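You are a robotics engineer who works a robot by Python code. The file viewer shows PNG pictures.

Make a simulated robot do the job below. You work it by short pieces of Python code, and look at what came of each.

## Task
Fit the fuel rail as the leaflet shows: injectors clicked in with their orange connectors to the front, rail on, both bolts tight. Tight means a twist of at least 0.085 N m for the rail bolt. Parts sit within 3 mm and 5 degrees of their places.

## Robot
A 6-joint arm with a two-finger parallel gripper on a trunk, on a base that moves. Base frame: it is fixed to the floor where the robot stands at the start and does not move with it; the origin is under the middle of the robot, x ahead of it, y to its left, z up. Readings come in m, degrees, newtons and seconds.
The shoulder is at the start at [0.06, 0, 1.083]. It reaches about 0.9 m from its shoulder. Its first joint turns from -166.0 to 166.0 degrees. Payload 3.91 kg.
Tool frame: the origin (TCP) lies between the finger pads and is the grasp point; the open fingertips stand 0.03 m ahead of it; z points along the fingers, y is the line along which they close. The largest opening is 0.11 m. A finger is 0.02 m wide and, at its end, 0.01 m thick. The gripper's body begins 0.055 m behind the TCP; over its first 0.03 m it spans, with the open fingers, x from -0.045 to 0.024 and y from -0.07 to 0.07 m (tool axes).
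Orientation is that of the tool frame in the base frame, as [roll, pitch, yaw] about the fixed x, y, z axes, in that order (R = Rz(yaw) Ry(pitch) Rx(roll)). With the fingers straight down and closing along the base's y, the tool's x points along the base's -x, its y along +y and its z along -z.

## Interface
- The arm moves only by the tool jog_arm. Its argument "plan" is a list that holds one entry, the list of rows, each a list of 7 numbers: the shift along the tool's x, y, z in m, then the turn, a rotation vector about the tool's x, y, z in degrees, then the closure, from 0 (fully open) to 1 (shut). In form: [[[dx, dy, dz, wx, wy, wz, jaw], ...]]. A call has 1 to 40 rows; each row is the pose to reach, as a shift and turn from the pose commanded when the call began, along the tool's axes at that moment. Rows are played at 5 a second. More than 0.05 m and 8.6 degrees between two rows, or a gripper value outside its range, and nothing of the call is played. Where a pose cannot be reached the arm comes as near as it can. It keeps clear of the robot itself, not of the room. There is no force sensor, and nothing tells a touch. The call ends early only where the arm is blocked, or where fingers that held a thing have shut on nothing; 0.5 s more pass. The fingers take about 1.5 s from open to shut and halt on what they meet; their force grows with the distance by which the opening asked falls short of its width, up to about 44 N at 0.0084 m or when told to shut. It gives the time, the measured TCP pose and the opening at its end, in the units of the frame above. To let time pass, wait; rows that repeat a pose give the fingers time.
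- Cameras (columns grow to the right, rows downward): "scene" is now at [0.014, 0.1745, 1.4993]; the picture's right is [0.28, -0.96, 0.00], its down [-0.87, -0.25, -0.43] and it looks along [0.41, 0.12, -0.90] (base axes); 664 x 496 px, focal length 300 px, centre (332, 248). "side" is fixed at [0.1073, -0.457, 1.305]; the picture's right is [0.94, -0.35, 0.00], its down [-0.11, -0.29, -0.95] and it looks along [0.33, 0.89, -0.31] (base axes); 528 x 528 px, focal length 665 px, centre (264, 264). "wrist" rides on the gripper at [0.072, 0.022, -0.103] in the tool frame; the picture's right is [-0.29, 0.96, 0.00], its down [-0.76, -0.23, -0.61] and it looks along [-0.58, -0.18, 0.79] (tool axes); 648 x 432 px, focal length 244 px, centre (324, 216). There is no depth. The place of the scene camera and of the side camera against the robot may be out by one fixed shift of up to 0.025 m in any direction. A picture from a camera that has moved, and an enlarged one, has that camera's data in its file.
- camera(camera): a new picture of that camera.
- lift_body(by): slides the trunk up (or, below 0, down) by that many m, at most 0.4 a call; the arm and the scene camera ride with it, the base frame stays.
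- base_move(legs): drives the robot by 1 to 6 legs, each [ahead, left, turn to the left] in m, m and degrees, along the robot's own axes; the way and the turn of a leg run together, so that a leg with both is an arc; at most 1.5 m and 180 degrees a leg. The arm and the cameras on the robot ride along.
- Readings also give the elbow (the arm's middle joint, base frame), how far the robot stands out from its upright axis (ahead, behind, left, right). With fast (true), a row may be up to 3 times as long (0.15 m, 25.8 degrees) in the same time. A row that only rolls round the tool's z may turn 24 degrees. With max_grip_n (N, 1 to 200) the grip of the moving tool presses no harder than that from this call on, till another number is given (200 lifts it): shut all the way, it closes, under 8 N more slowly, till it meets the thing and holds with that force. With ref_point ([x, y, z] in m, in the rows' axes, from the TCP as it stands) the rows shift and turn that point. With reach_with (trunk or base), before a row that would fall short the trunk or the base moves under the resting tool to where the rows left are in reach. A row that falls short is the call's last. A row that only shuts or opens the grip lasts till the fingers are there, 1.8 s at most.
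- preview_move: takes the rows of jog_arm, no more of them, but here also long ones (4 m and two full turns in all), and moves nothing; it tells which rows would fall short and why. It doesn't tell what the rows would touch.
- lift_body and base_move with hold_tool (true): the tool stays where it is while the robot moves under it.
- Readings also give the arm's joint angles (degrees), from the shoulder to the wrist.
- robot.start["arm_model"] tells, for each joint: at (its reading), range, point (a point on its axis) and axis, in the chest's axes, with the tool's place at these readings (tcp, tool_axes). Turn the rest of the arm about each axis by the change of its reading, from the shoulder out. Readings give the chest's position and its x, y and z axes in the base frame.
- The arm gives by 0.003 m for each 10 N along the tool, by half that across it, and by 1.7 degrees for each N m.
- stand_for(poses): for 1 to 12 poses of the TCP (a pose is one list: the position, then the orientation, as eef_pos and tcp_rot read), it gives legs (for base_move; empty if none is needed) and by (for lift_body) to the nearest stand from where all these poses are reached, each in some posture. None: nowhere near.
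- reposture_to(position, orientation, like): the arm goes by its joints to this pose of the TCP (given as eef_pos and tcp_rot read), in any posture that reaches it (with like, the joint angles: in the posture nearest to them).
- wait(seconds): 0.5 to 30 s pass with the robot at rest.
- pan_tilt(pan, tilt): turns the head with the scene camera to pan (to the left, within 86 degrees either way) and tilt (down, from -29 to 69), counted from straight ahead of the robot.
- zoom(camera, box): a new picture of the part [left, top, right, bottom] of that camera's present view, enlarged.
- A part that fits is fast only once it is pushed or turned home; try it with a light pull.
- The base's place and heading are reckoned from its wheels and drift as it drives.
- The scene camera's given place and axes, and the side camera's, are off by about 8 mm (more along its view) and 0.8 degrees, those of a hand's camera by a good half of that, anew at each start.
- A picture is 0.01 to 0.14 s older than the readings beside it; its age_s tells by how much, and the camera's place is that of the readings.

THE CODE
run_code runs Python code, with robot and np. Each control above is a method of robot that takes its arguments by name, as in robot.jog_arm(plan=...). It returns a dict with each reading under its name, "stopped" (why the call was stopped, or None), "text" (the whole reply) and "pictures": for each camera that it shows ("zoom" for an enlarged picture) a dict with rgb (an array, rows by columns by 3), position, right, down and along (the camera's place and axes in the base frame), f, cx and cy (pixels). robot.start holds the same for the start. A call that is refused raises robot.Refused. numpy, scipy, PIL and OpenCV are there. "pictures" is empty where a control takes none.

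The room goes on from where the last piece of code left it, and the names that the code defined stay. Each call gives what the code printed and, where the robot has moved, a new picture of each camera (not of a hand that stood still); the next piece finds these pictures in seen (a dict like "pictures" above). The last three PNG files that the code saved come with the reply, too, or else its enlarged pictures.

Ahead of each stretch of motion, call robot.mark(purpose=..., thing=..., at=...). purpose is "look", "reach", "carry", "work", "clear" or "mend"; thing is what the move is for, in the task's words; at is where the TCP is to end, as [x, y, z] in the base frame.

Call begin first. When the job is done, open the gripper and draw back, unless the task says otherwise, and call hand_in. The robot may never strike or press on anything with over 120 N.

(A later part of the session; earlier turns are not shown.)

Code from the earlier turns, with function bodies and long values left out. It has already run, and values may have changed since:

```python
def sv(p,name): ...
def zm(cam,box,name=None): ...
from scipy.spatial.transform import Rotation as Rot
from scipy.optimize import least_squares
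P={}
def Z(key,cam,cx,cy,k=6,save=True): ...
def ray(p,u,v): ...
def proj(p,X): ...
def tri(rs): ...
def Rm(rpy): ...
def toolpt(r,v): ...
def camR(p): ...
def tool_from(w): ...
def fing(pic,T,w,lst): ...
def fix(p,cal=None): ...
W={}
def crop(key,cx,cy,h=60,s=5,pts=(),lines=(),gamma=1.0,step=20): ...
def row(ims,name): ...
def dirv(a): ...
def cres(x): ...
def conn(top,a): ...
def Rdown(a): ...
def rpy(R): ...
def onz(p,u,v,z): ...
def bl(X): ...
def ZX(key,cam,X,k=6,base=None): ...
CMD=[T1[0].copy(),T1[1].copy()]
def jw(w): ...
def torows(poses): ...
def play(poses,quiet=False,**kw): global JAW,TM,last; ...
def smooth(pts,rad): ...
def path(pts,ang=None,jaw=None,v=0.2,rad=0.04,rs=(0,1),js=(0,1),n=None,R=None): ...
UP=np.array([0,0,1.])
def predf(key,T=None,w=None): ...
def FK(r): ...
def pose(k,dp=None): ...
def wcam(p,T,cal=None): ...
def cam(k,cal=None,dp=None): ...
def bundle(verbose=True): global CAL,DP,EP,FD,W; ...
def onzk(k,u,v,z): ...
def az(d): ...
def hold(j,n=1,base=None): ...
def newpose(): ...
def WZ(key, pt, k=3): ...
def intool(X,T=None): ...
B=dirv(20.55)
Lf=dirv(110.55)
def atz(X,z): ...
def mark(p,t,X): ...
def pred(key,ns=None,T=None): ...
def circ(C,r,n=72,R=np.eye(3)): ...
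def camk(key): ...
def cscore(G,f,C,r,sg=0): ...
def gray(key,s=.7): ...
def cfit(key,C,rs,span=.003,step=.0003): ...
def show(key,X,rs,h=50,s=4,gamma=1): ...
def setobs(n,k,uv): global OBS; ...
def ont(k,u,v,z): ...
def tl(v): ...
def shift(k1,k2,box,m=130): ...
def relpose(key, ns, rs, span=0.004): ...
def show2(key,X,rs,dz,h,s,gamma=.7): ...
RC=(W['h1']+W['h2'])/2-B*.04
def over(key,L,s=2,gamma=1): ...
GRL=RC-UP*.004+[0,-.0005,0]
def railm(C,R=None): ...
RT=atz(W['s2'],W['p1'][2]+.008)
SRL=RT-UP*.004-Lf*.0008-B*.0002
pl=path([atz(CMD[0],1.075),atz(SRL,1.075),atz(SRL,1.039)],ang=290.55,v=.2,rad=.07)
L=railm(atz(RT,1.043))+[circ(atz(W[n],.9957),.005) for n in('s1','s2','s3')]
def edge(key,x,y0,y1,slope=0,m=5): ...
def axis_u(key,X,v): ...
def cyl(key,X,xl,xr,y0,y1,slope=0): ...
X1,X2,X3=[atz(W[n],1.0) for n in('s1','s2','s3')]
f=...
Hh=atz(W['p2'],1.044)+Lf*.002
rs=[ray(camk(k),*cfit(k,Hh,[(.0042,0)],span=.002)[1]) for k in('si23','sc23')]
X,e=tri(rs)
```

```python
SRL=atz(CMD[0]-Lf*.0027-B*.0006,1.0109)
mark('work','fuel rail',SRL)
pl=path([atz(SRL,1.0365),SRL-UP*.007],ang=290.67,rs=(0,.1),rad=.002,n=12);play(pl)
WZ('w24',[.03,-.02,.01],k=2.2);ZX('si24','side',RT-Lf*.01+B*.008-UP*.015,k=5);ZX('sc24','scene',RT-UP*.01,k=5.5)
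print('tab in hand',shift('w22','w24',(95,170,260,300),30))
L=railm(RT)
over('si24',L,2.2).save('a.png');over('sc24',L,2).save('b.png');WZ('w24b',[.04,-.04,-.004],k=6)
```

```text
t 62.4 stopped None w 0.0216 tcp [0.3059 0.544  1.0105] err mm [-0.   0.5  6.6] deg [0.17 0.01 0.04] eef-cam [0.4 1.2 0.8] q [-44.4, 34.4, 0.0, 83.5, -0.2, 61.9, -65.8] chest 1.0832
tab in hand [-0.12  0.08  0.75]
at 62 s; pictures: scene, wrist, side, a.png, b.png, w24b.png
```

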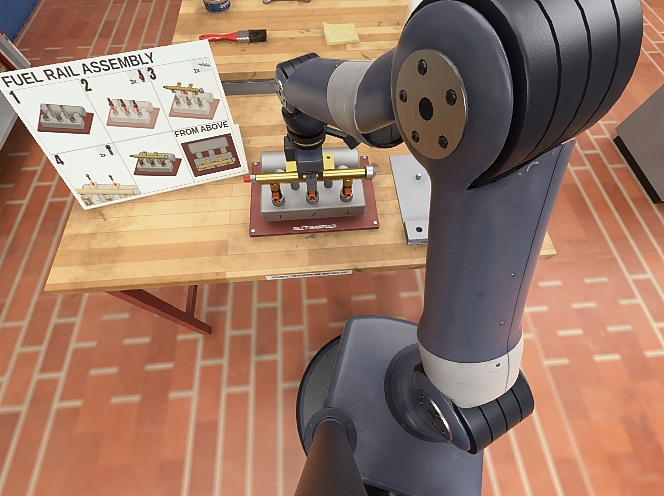

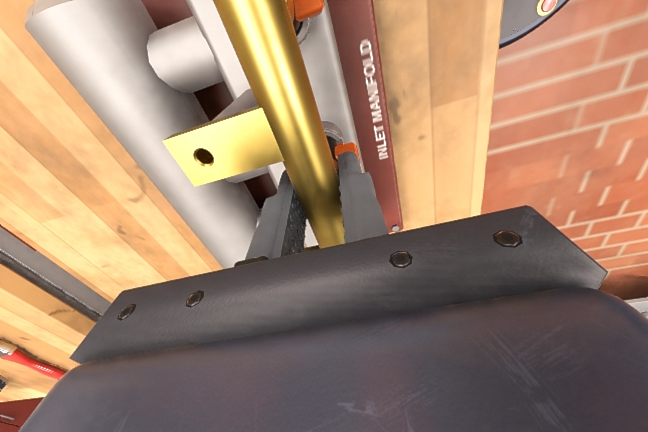

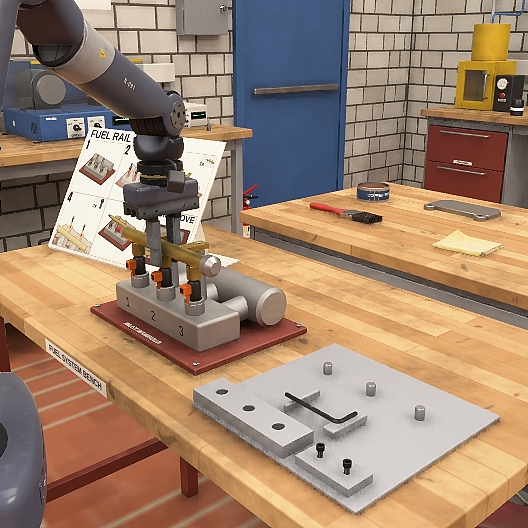

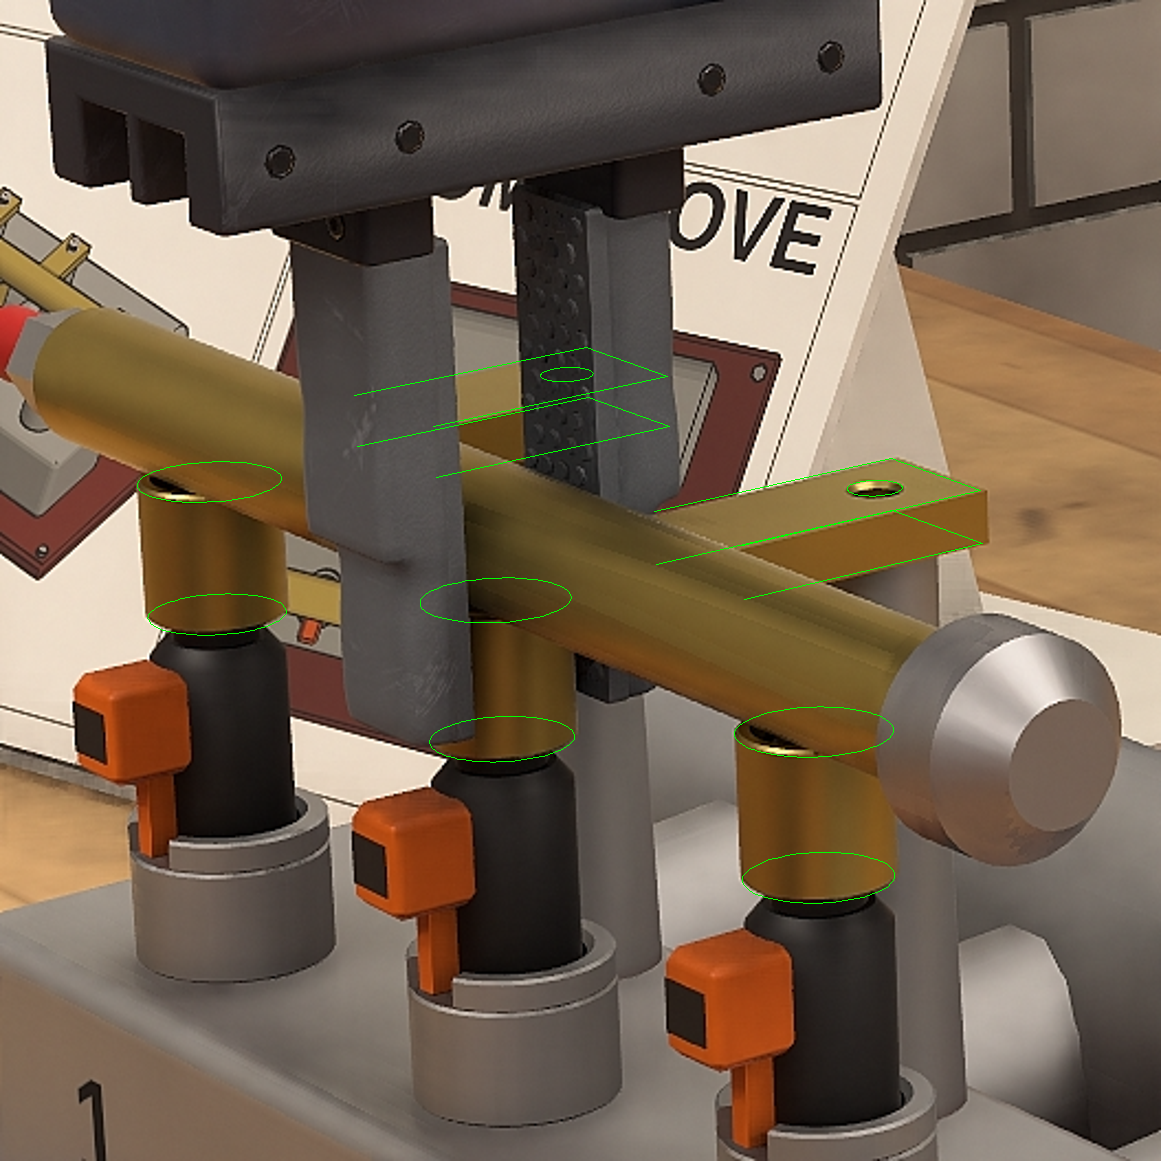

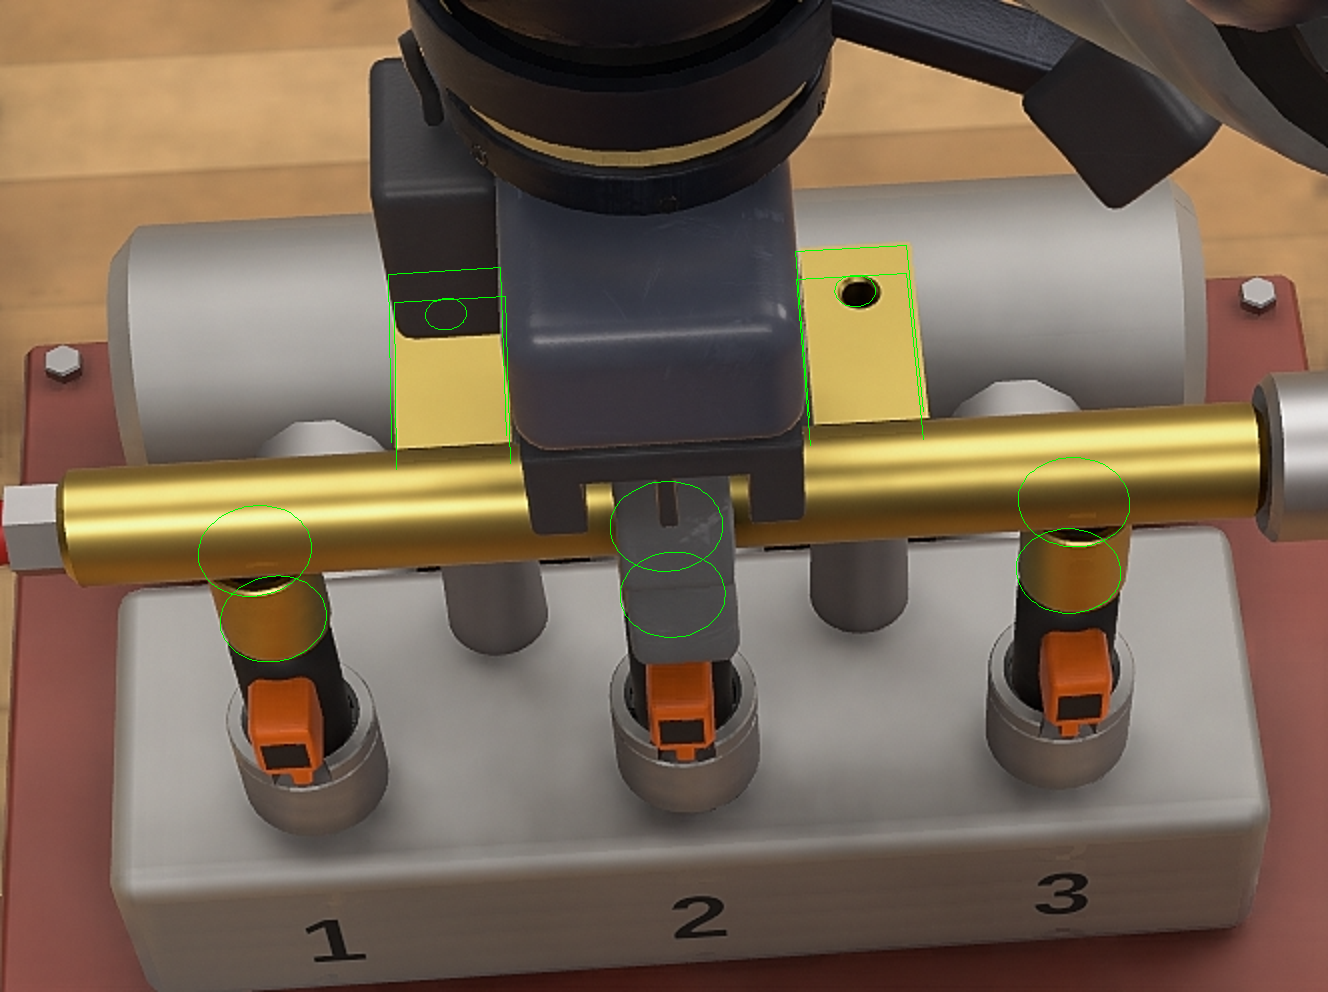

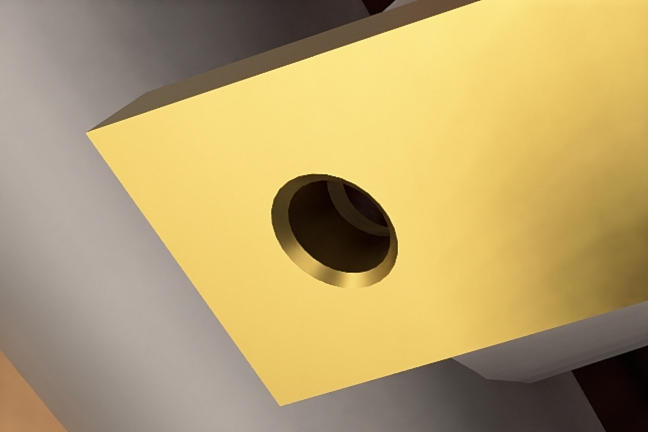

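```python
mark('work','fuel rail',SRL+UP*.0009)
play(path([SRL+UP*.0009],n=3))
ZX('si25','side',RT-Lf*.01+B*.008-UP*.015,k=5);print('pull',shift('si24','si25',(400,285,505,390),20),shift('si24','si25',(3,140,120,280),2))
```

```text
t 63.2 stopped None w 0.0216 tcp [0.3048 0.5434 1.0102] err mm [-1.2 -0.1 -1.6] deg [-0.21  0.02  0.19] eef-cam [1.5 1.9 1.3] q [-44.5, 34.4, 0.0, 83.4, -0.1, 62.3, -65.8] chest 1.0825
pull [-0.27 -0.31  0.98] [ 0.02 -0.06  0.99]
at 63 s; pictures: scene, wrist, side, si25.png
```

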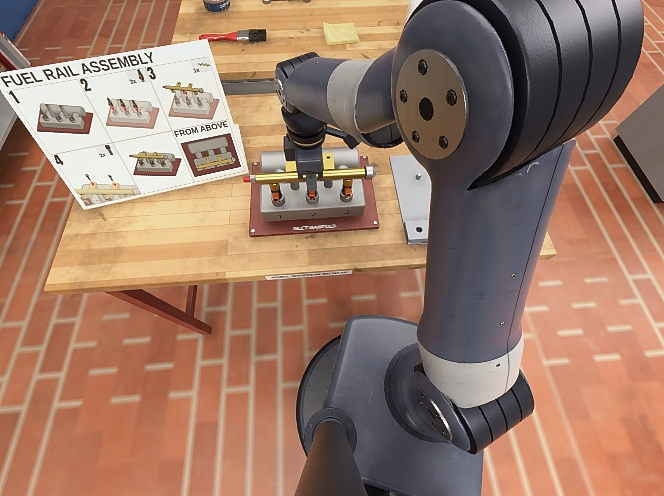

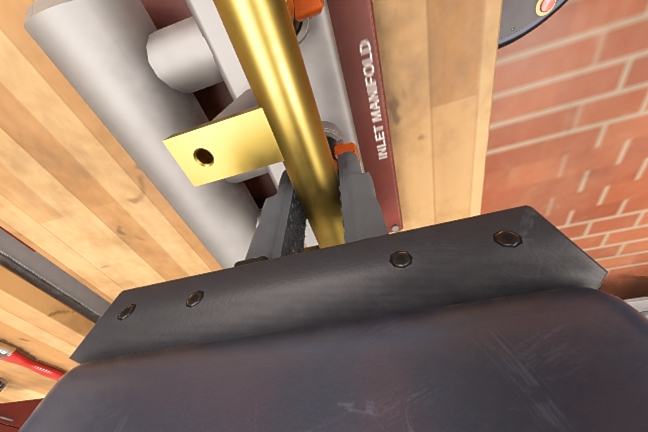

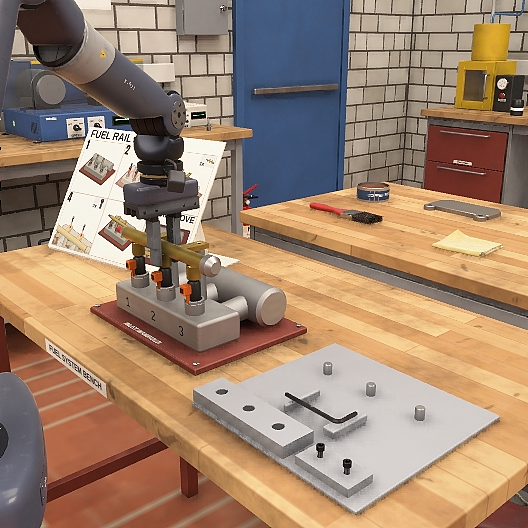

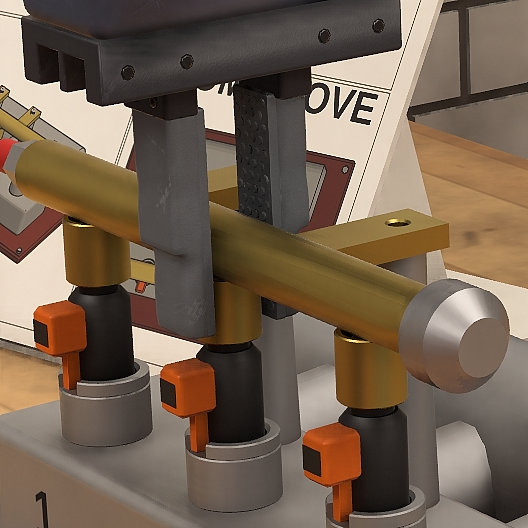

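```python
mark('clear','fuel rail',SRL-UP*.001)
play([(SRL-UP*.001,CMD[1].copy(),1.0),(SRL-UP*.001,CMD[1].copy(),jw(.04))])
ZX('si26','side',RT-Lf*.01+B*.008-UP*.015,k=5);print('released',shift('si24','si26',(400,285,505,390),20),shift('si24','si26',(3,140,110,280),2))
ZX('si_b','side',(W['b1']+W['b2'])/2-UP*.008);pred('si_b',['b1','b2'])
BM=[(.0046,0),(.005,-.0005),(.005,-.007),(.003,-.016)]
row([show2('si_b',W['b1'],BM,-.008,60,6,.5),show2('si_b',W['b2'],BM,-.008,60,6,.5)],'a.png')
sv(P['w17b'],'b.png');Z('lf3','side',101,204,k=20)
```

```text
t 63.9 stopped None w 0.0397 tcp [0.3049 0.5428 1.0098] err mm [-1.  -0.7 -0.1] deg [-0.28  0.11  0.19] eef-cam [1.2 2.2 0.1] q [-44.4, 34.5, 0.0, 83.5, 0.0, 62.2, -65.8] chest 1.0828
released [-0.69 -0.11  0.99] [ 0.02 -0.07  0.99]
si_b {'b1': (188.8, 177.1), 'b2': (349.4, 273.8)}
  fingers {(1, 1): (-786.6, -880.9), (-1, 1): (-826.5, -898.6), (1, -1): (-656.8, -912.9), (-1, -1): (-697.3, -929.8)}
at 64 s; pictures: scene, wrist, side, a.png, b.png, lf3.png
```

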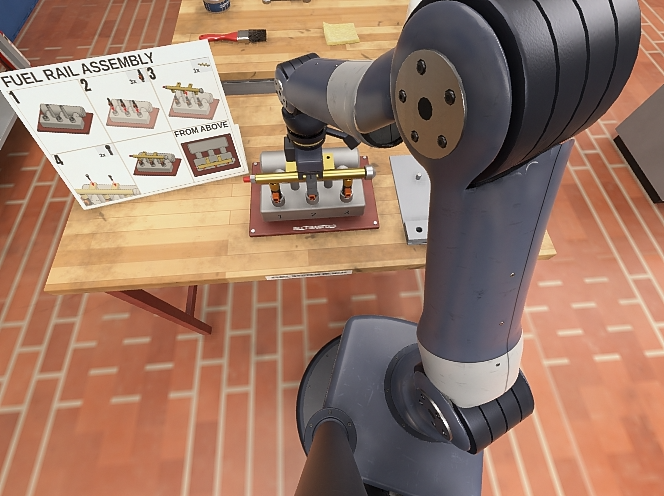

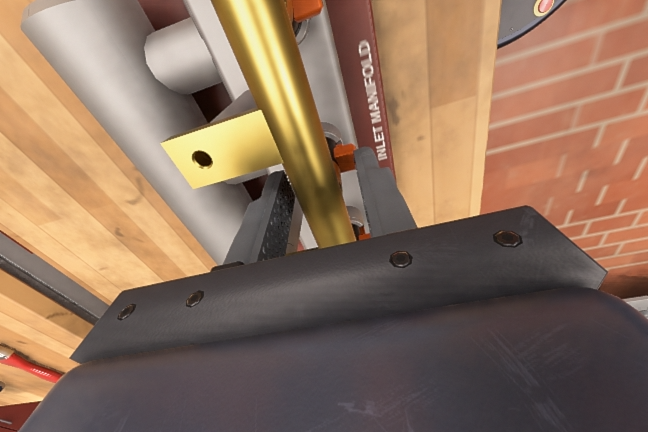

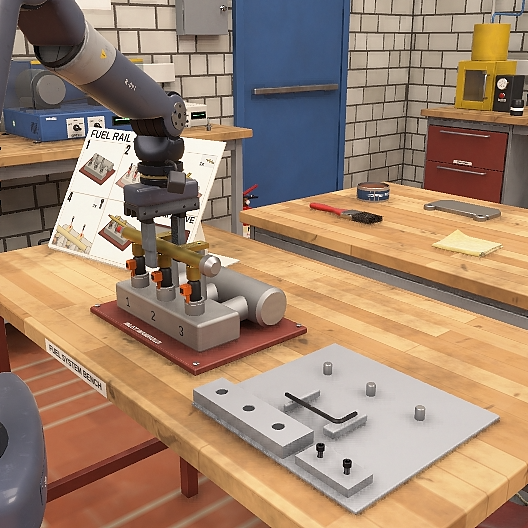

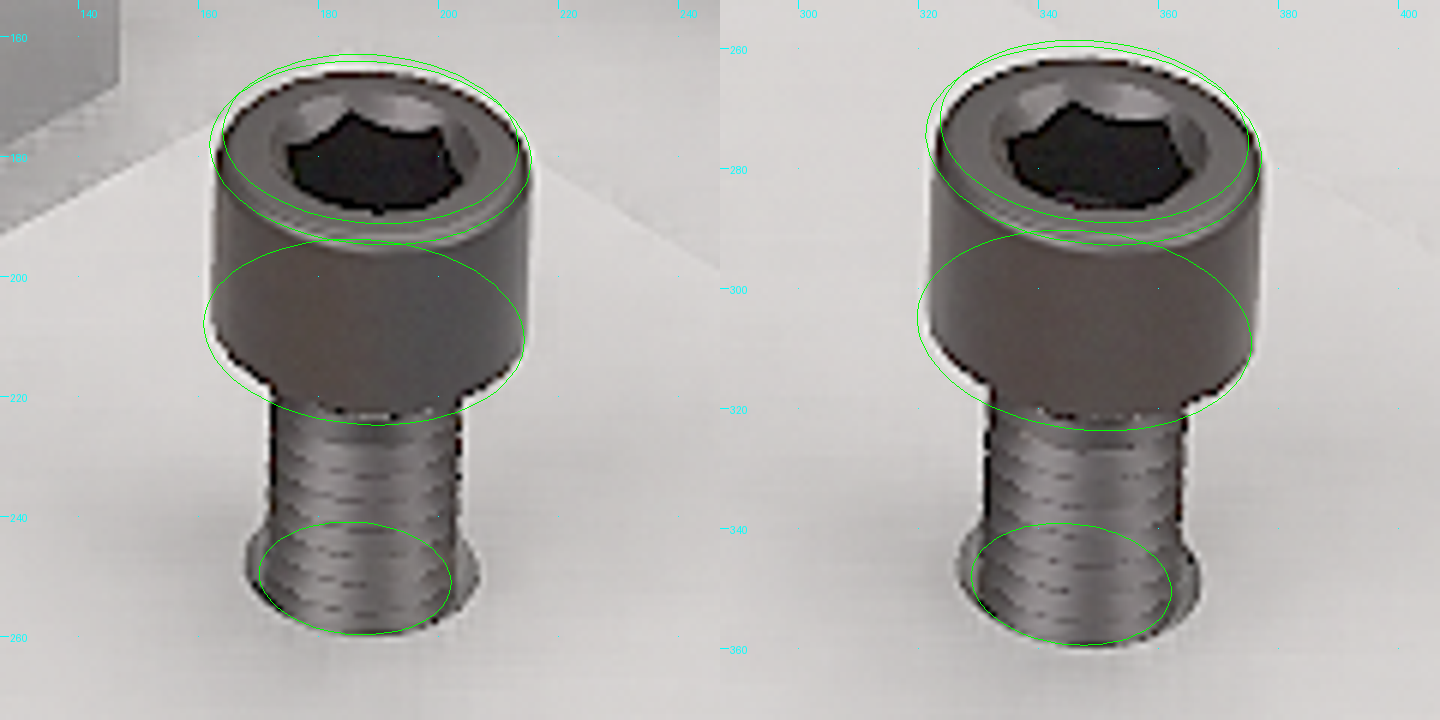

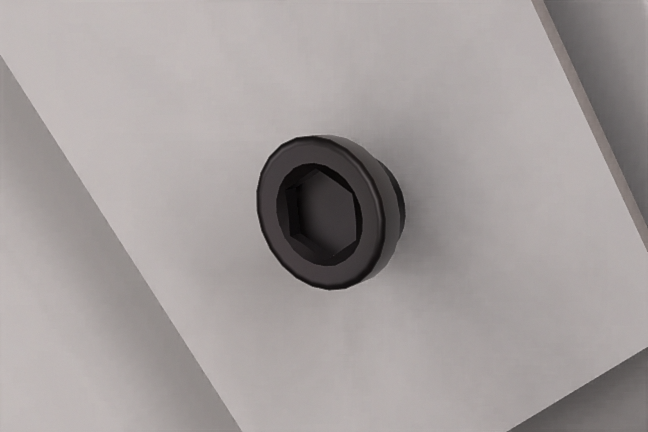

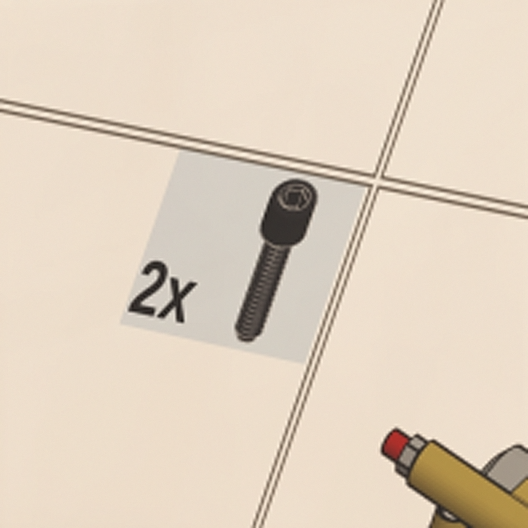

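```python
W['b1'][2]=W['b2'][2]=.8908
GB=W['b1']+UP*.025
mark('reach','first rail bolt',GB)
pl=path([atz(CMD[0],1.10),atz(GB,1.02),atz(GB,.927)],ang=322,jaw=jw(.026),v=.24,rad=.045,rs=(.2,.85),js=(.2,.7));print(len(pl))
print([tuple(bl(p).round(3)) for p,_,_ in pl[:9]])
print(robot.preview_move(plan=[torows(pl)])['text'])
play(pl)
WZ('w27',[0,0,.03],k=6);ZX('si27','side',W['b1']+UP*.01);pred('w27',['b1']);pred('si27',['b1'])
```

```text
19
[(np.float64(0.477), np.float64(0.402), np.float64(1.015)), (np.float64(0.477), np.float64(0.402), np.float64(1.028)), (np.float64(0.477), np.float64(0.402), np.float64(1.049)), (np.float64(0.476), np.float64(0.398), np.float64(1.077)), (np.float64(0.472), np.float64(0.371), np.float64(1.093)), (np.float64(0.465), np.float64(0.334), np.float64(1.087)), (np.float64(0.457), np.float64(0.293), np.float64(1.08)), (np.float64(0.45), np.float64(0.25), np.float64(1.072)), (np.float64(0.441), np.float64(0.206), np.float64(1.063))]
every row is in reach
t 68.0 stopped None w 0.0258 tcp [0.3813 0.113  0.9269] err mm [-1.4 -2.9 -0.1] deg [-0.39 -0.07  0.  ] eef-cam [ 0.6  1.6 -1.1] q [14.4, 37.8, 0.0, 96.5, -0.4, 45.9, -155.8] chest 1.0824
w27 {'b1': (327.0, 186.0)}
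  fingers {(1, 1): (436.4, 87.2), (-1, 1): (484.2, 262.6), (1, -1): (161.7, 164.5), (-1, -1): (228.4, 328.6)}
si27 {'b1': (260.7, 310.5)}
  fingers {(1, 1): (297.3, 331.4), (-1, 1): (193.7, 312.8), (1, -1): (328.1, 251.7), (-1, -1): (227.6, 234.3)}
at 68 s; pictures: scene, wrist, side, w27.png, si27.png
```

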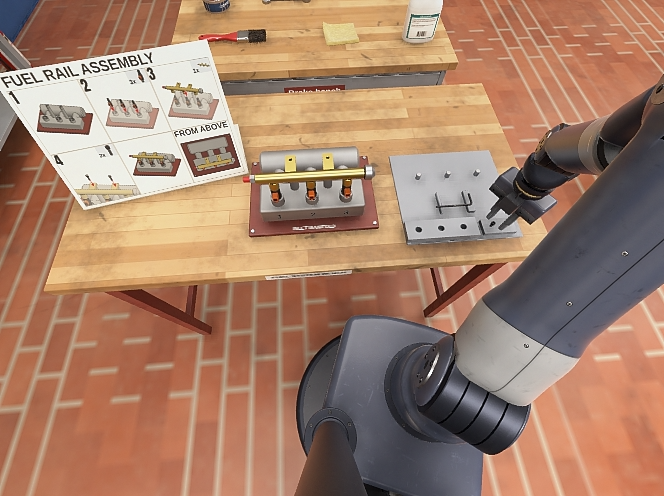

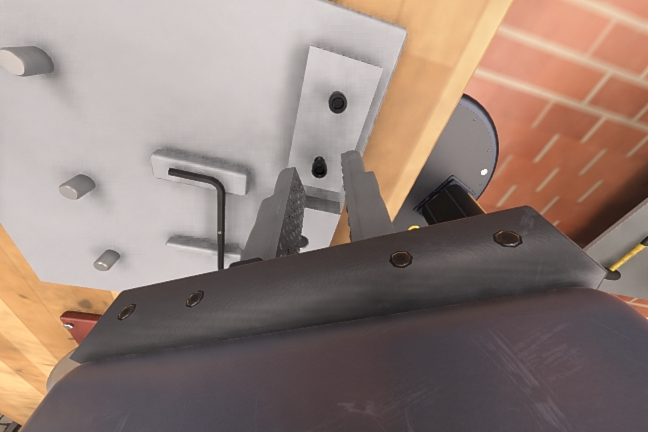

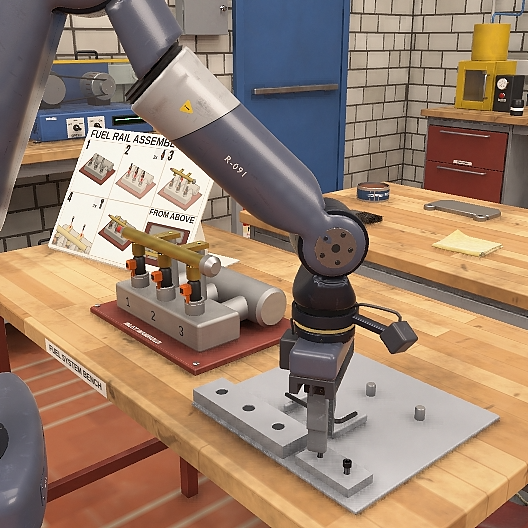

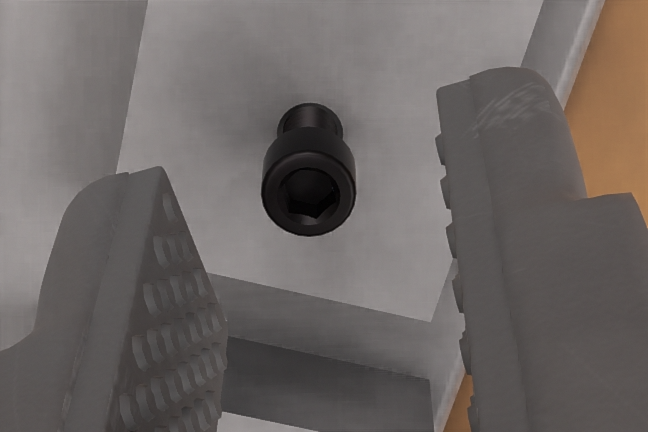

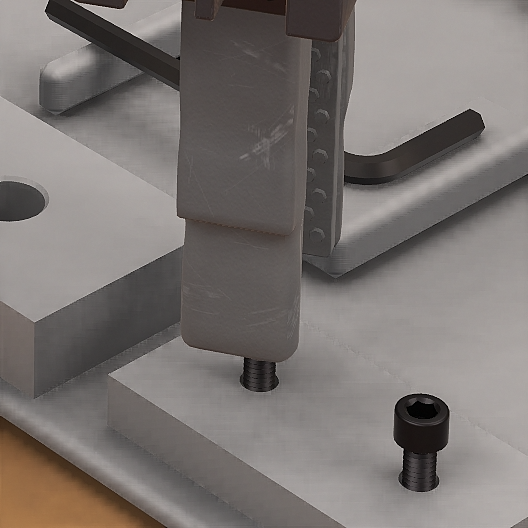

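```python
WZ('w27b',intool(W['b2']),k=6)
BH=[(.0033,0),(.0045,0)]
X1,u1=cfit('w27',W['b1'],[(.0033,0),(.005,-.0005)],span=.003,step=.0002);X2,u2=cfit('w27b',W['b2'],[(.0033,0),(.005,-.0005)],span=.003,step=.0002)
print((X1-W['b1'])*1e3,(X2-W['b2'])*1e3,u1,u2)
def handfit(wobs,fobs=(),w=None,rot=.12):
    w=w or last['width']
    def res(x):
        T=(CMD[0]+x[:3],CMD[1]@Rot.from_rotvec(x[3:]).as_matrix());r=[]
        for k,X,uv in wobs: r+=list((proj(wcam(P[k],T),X)-uv)/1.5)
        for k,sx,sy,u,v in fobs: r+=list(proj(camk(k),T[0]+T[1]@(np.array([sx*.01,sy*w/2,.03])+FD*[sx,sy,1]))-[u,v])
        return np.r_[r,x[:3]/.003,x[3:]/np.radians(rot)]
    s=least_squares(res,np.zeros(6),x_scale=.001);print('actual-cmd',(s.x[:3]*1e3).round(2),'BL',(bl(s.x[:3])*1e3),np.degrees(s.x[3:]).round(2),s.fun.round(1));return s.x[:3]
d=handfit([('w27',W['b1'],u1),('w27b',W['b2'],u2)],[('si27',1,-1,329.5,258)])
row([show('w27',X1,BH,h=60,s=4,gamma=.5),show('w27b',X2,BH,h=70,s=3,gamma=.5),crop('si27',320,255,h=30,s=8,gamma=.7)],'a.png')
ZX('si_p','side',(W['p1']+W['p2'])/2-B*.01);ZX('sc_p','scene',RT-UP*.01,k=5.5)
```

```text
[0.88030027 2.03789665 0.        ] [0.93149199 2.19599184 0.        ] [308.58253857 196.21318118] [299.95139247 229.00090453]
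actual-cmd [-0.84 -2.19  0.19] BL [-1.6 -1.8  0.2] [-0.   -0.    0.03] [-0.4  0.3  0.3 -0.  -0.2 -0.2 -0.3 -0.7  0.1 -0.  -0.   0.2]
at 68 s; pictures: a.png, si_p.png, sc_p.png
```

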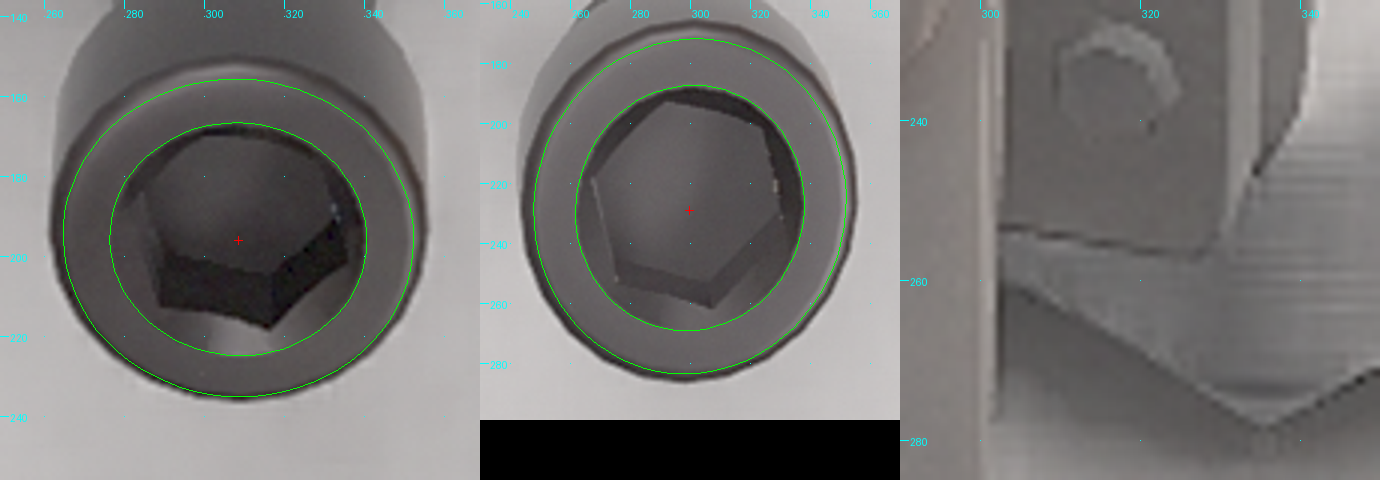

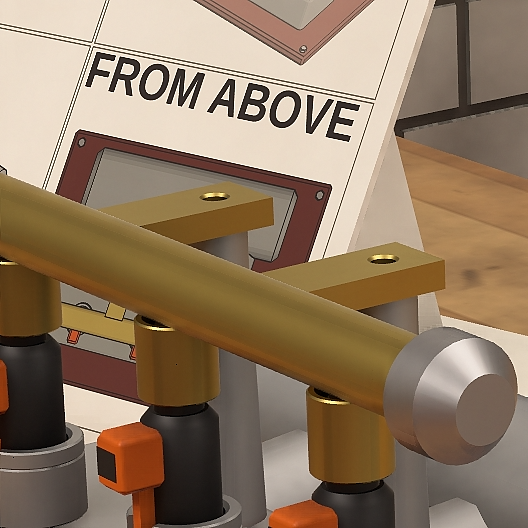

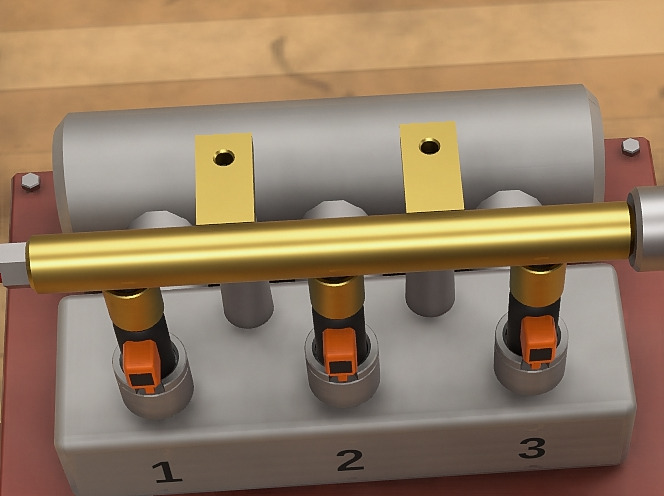

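```python
for n,p in(('H1','p1'),('H2','p2')):
    X,e=tri([ray(camk(k),*cfit(k,W[p]+UP*.008,[(.0042,0)],span=.0015,step=.0002)[1]) for k in('si_p','sc_p')]);W[n]=X;print(n,(bl(X)-bl(W[p]))*1e3,np.round(e,5))
GB=atz(W['b1'],.9155)-d
mark('reach','first rail bolt',GB)
pl=path([GB],n=4);pl+=hold(1,1,pl[-1]);play(pl)
WZ('w28',[0,0,.03],k=6);WZ('w28b',intool(W['b2']),k=6);ZX('si28','side',W['b1']+UP*.01);pred('si28',['b1'])
X1,u1=cfit('w28',W['b1']-d,[(.0033,0),(.005,-.0005)],span=.003,step=.0002);X2,u2=cfit('w28b',W['b2']-d,[(.0033,0),(.005,-.0005)],span=.003,step=.0002)
d2=handfit([('w28',W['b1'],u1),('w28b',W['b2'],u2)]);print('bolt in tool',intool(W['b1']-d2)*1e3,ont('w28',*u1,.0247)*1e3)
```

```text
H1 [ 0.  -0.6  8. ] [8.e-05 8.e-05]
H2 [ 0.1 -0.6  7.9] [4.e-05 4.e-05]
t 69.8 stopped None w 0.0087 tcp [0.3826 0.1169 0.9151] err mm [-0.9 -1.2 -0.2] deg [-0.48 -0.08  0.14] eef-cam [ 1.2  1.  -0.3] q [13.9, 39.4, 0.0, 96.6, -0.5, 44.1, -155.2] chest 1.0824
si28 {'b1': (260.7, 310.5)}
  fingers {(1, 1): (303.9, 352.8), (-1, 1): (202.2, 334.5), (1, -1): (315.4, 322.6), (-1, -1): (214.8, 304.7)}
actual-cmd [-1.76 -0.42 -4.7 ] BL [-1.8  0.2 -4.7] [ 0.03 -0.04 -0.39] [ 5.3  1.3 -4.4 -1.1 -0.6 -0.1 -1.6  0.2 -0.4 -3.3]
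bolt in tool [ 1.81419059  0.83279457 19.81457021] [-0.33177446 -0.63269551 24.7       ]
at 70 s; pictures: scene, wrist, side, w28.png, w28b.png, si28.png
```

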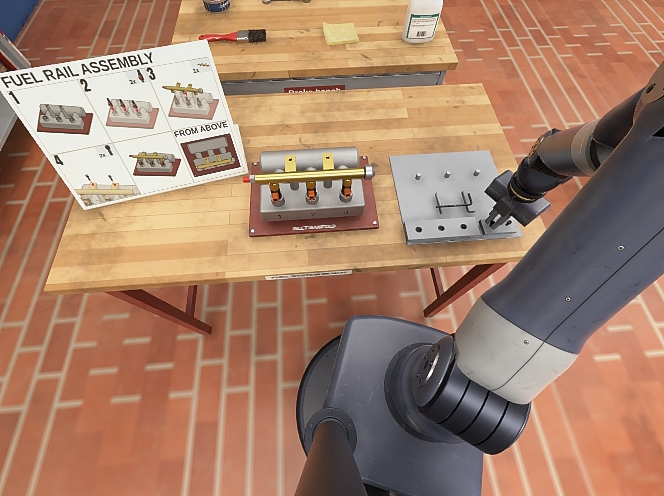

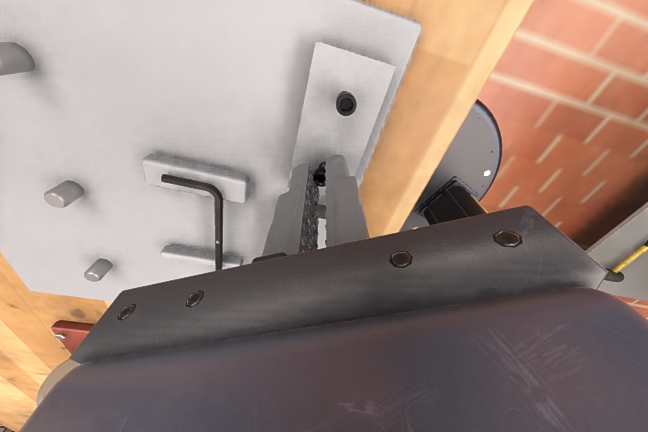

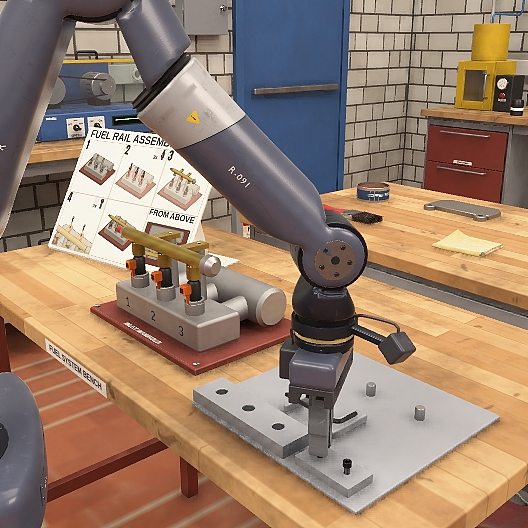

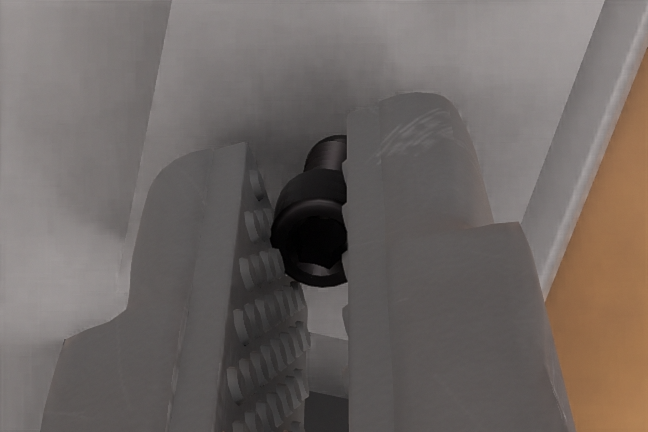

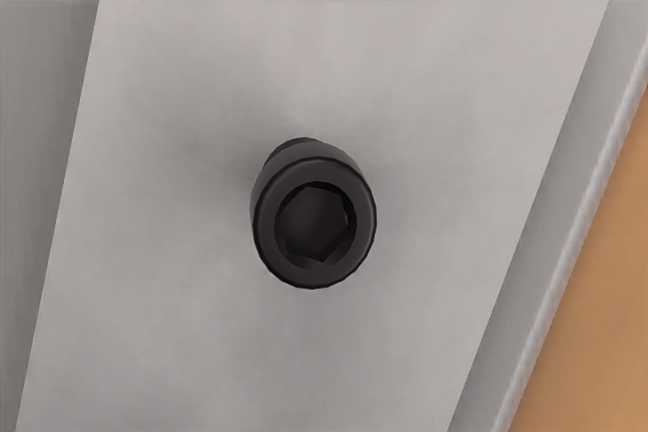

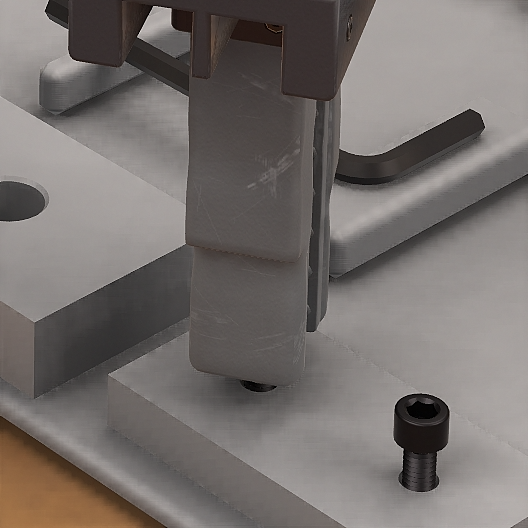

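```python
HV=atz(W['H1'],1.072)-Lf*.001
mark('carry','first rail bolt',atz(HV,1.052))
pl=path([atz(CMD[0],1.06),atz(HV-Lf*.2-B*.05,1.11),atz(HV,1.105),HV],ang=390,v=.22,rad=.07,rs=(.1,.92));print(len(pl))
print(robot.preview_move(plan=[torows(pl)])['text'])
play(pl)
WZ('w29',[0,0,.03],k=6);WZ('w29b',intool(W['H2']),k=5);ZX('si29','side',W['H1']+UP*.015);ZX('sc29','scene',RT+UP*.02+B*.02)
for k in('w29','w29b','si29','sc29'): pred(k,['H1','H2'])
print('in hand',shift('w28','w29',(272,170,345,285),20))
BM=[(.005,0),(.005,-.0063),(.003,-.015),(.003,-.0263)]
X=atz(W['H1'],1.072-.0247)
row([show2('si29',X,BM+[(.004,1.0156-X[2])],-.016,65,6,.6),show2('sc29',X,BM+[(.004,1.0156-X[2])],-.016,55,7,.6)],'a.png');sv(P['w29'],'b.png');sv(P['w29b'],'c.png')
```

```text
22
every row is in reach
t 74.8 stopped None w 0.0087 tcp [0.3285 0.5941 1.0708] err mm [-0.8 -2.9 -1.2] deg [ 0.02 -0.27  0.15] eef-cam [1.3 2.2 0.5] q [-46.5, 37.6, 0.0, 66.6, 0.2, 75.8, -163.1] chest 1.0824
w29 {'H1': (319.5, 105.4)}
  fingers {(1, 1): (348.5, 111.9), (-1, 1): (402.5, 283.7), (1, -1): (245.5, 140.9), (-1, -1): (306.5, 308.5)}
w29b {'H2': (323.0, 216.4)}
  fingers {(1, 1): (-258.8, 294.1), (-1, 1): (-214.0, 436.8), (1, -1): (-344.4, 318.1), (-1, -1): (-293.7, 457.3)}
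si29 {'H1': (269.0, 316.8), 'H2': (437.6, 379.2)}
  fingers {(1, 1): (305.6, 222.1), (-1, 1): (253.9, 235.5), (1, -1): (280.1, 216.2), (-1, -1): (228.5, 229.5)}
sc29 {'H1': (222.5, 251.3), 'H2': (448.0, 238.7)}
  fingers {(1, 1): (225.8, 173.5), (-1, 1): (236.4, 215.6), (1, -1): (196.4, 178.8), (-1, -1): (206.6, 221.1)}
in hand [0.13 0.33 0.69]
at 75 s; pictures: scene, wrist, side, a.png, b.png, c.png
```

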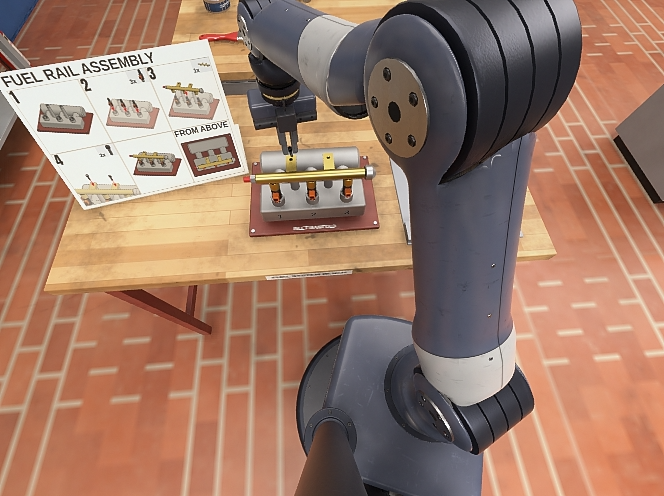

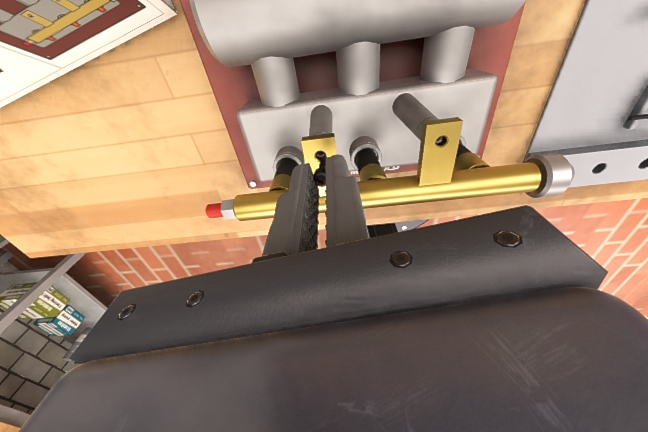

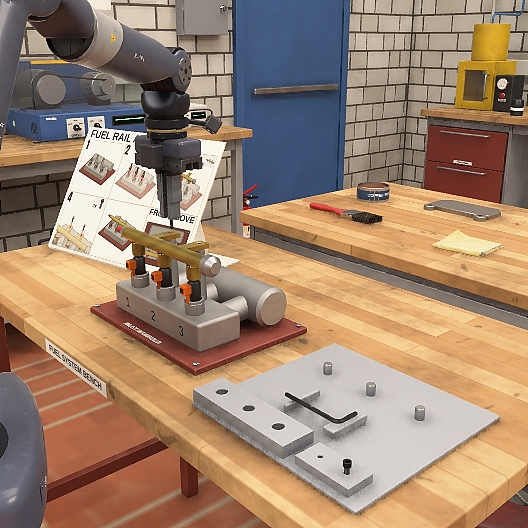

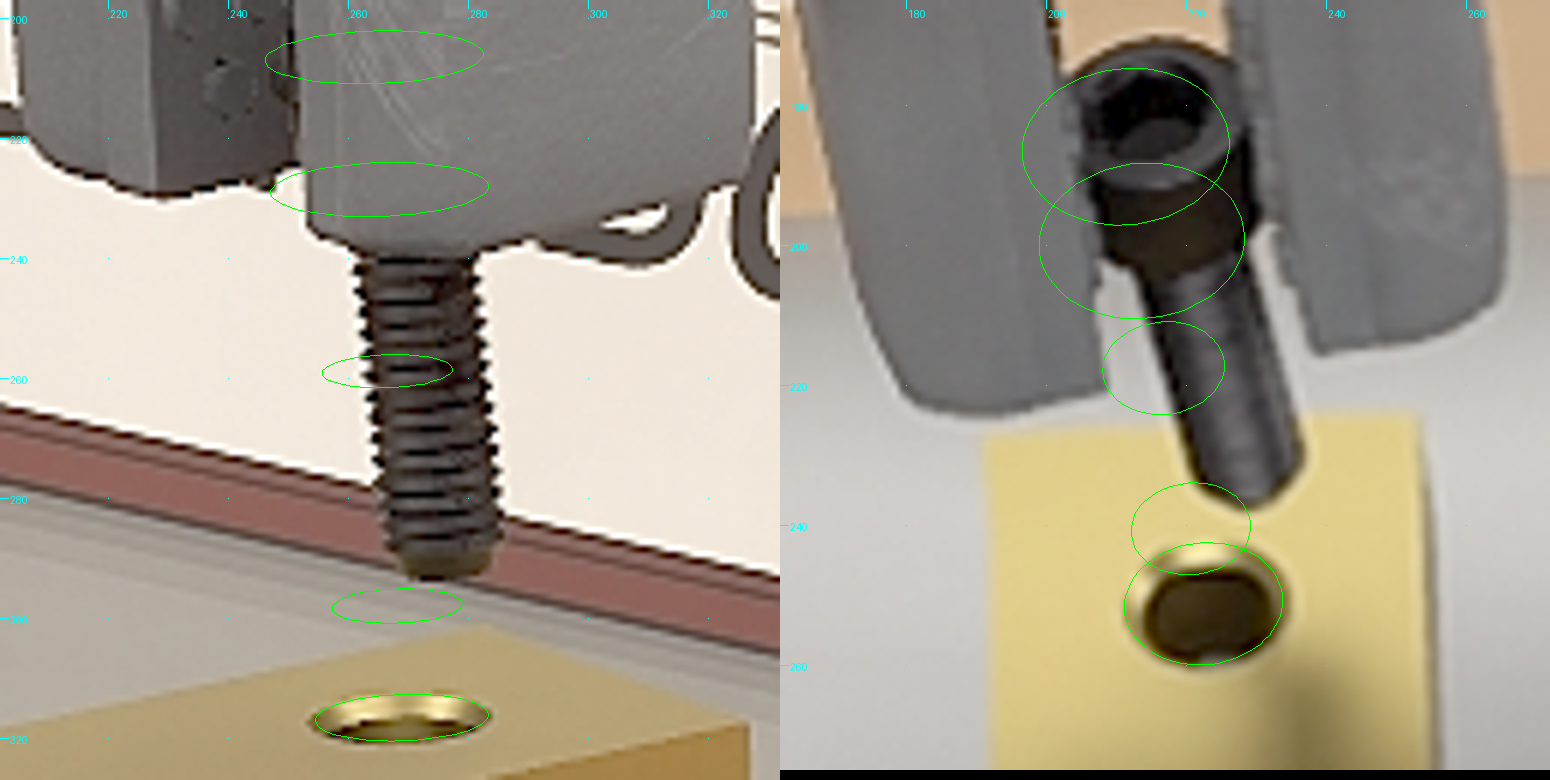

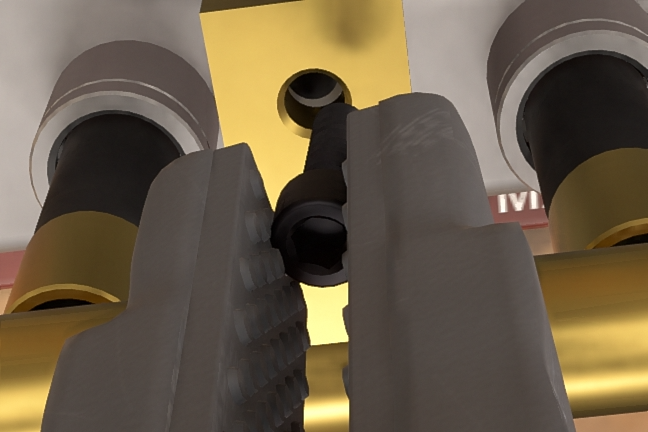

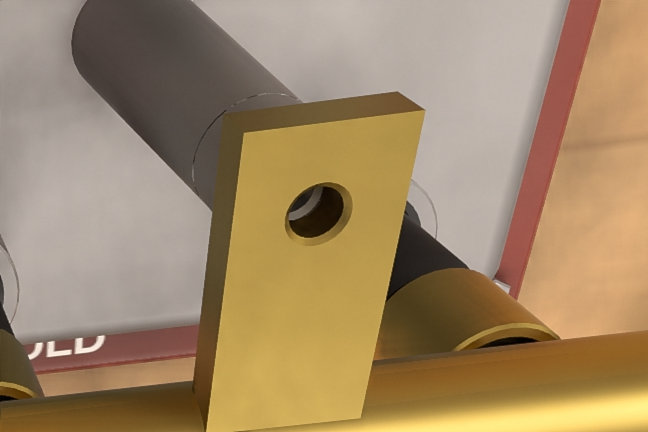

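```python
def mid(key,xl,xr,y0,y1,slope=0): return (edge(key,xl,y0,y1,slope,3)+edge(key,xr,y0,y1,slope,3))/2,(y0+y1)/2
def darkmid(key,x0,x1,y0,y1):
    g=P[key]['rgb'][y0:y1,x0:x1].astype(float).mean(2);bg=np.minimum(g[:,:2].mean(1),g[:,-2:].mean(1))[:,None];o=[]
    for r_,b in zip(g,bg[:,0]):
        th=(b+40)/2;i=np.where(r_<th)[0];a,c_=i[0],i[-1]
        o.append(((a-(th-r_[a])/(r_[a-1]-r_[a]))+(c_+(th-r_[c_])/(r_[c_+1]-r_[c_])))/2+.5+x0)
    return float(np.mean(o)),(y0+y1)/2
LO=[('si29',darkmid('si29',256,288,243,251)),('si29',darkmid('si29',259,292,279,287)),('sc29',darkmid('sc29',212,235,211,216)),('sc29',darkmid('sc29',215,241,225,230))]
print(LO)
uH={k:cfit(k,W['H1'],[(.0042,0)],span=.0012,step=.0002)[1] for k in('si29','sc29')};bias={k:uH[k]-proj(camk(k),W['H1']) for k in uH};print(bias)
dh=handfit([('w29',W['H1'],cfit('w29',W['H1'],[(.0042,0)],span=.002,step=.0002)[1]),('w29b',W['H2'],cfit('w29b',W['H2'],[(.0042,0)],span=.002,step=.0002)[1])],[('si29',-1,1,253.5,235.5),('si29',-1,-1,228,230),('sc29',-1,1,238.5,215.8),('sc29',-1,-1,208.5,221.5)])
def boltfit(LO,PO,bias,dh):
    C={k:(wcam(P[k],(CMD[0]+dh,CMD[1])) if P[k]['cam']=='wrist' else camk(k)) for k in set(o[0] for o in LO+PO)}
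    def res(x):
        top,tip=x[:3],x[3:];r=[]
        for k,(u,v) in LO:
            a,b=proj(C[k],top)+bias.get(k,0),proj(C[k],tip)+bias.get(k,0);r.append((a[0]+(b[0]-a[0])*(v-a[1])/(b[1]-a[1])-u)/(.3 if k[0]=='s' else 1))
        for k,e,uv in PO: r+=list((proj(C[k],(top,tip)[e])+bias.get(k,0)-uv)/(.6 if k[0]=='s' else 1.2))
        return r
    s=least_squares(res,np.r_[tl([0,0,.0247]),tl([0,0,.049])],x_scale=.001);top,tip=s.x[:3],s.x[3:]
    print(s.fun.round(1),'in tool top',(intool(top-dh)*1e3).round(2),'tip',(intool(tip-dh)*1e3).round(2));return top,tip
top,tip=boltfit(LO,[('sc29',0,(216.3,181)),('si29',1,(276.3,291.5)),('w29',0,(320.5,243))],bias,dh)
print((bl(top)-bl(W['H1']))*1e3,(bl(tip)-bl(W['H1']))*1e3)
f=wcam(P['w29'],(CMD[0]+dh,CMD[1]));f2=wcam(P['w29b'],(CMD[0]+dh,CMD[1]));a_=(tip-top)/np.linalg.norm(tip-top)
row([crop('w29',320,175,h=120,s=3,gamma=.5,lines=[proj(f,circ(top+a_*z,r_)) for z,r_ in((0,.0033),(.0005,.005),(.0063,.005),(.0235,.003))]+[proj(f,circ(W['p1'],.0037))]),crop('w29b',300,180,h=120,s=3,gamma=.6,lines=[proj(f2,circ(W['p2'],.0037)),proj(f2,circ(W['p2']-UP*.016,.009))])],'a.png')
```

```text
Traceback (most recent call last):
  File "code53", line 9, in <module>
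    LO=[('si29',darkmid('si29',256,288,243,251)),('si29',darkmid('si29',259,292,279,287)),('sc29',darkmid('sc29',212,235,211,216)),('sc29',darkmid('sc29',215,241,225,230))]
                                                         ~~~~~~~^^^^^^^^^^^^^^^^^^^^^^^^
  File "code53", line 7, in darkmid
    o.append(((a-(th-r_[a])/(r_[a-1]-r_[a]))+(c_+(th-r_[c_])/(r_[c_+1]-r_[c_])))/2+.5+x0)
                                                              ~~^^^^^^
IndexError: index 33 is out of bounds for axis 0 with size 33
at 75 s; pictures: none, as the robot has not moved
```

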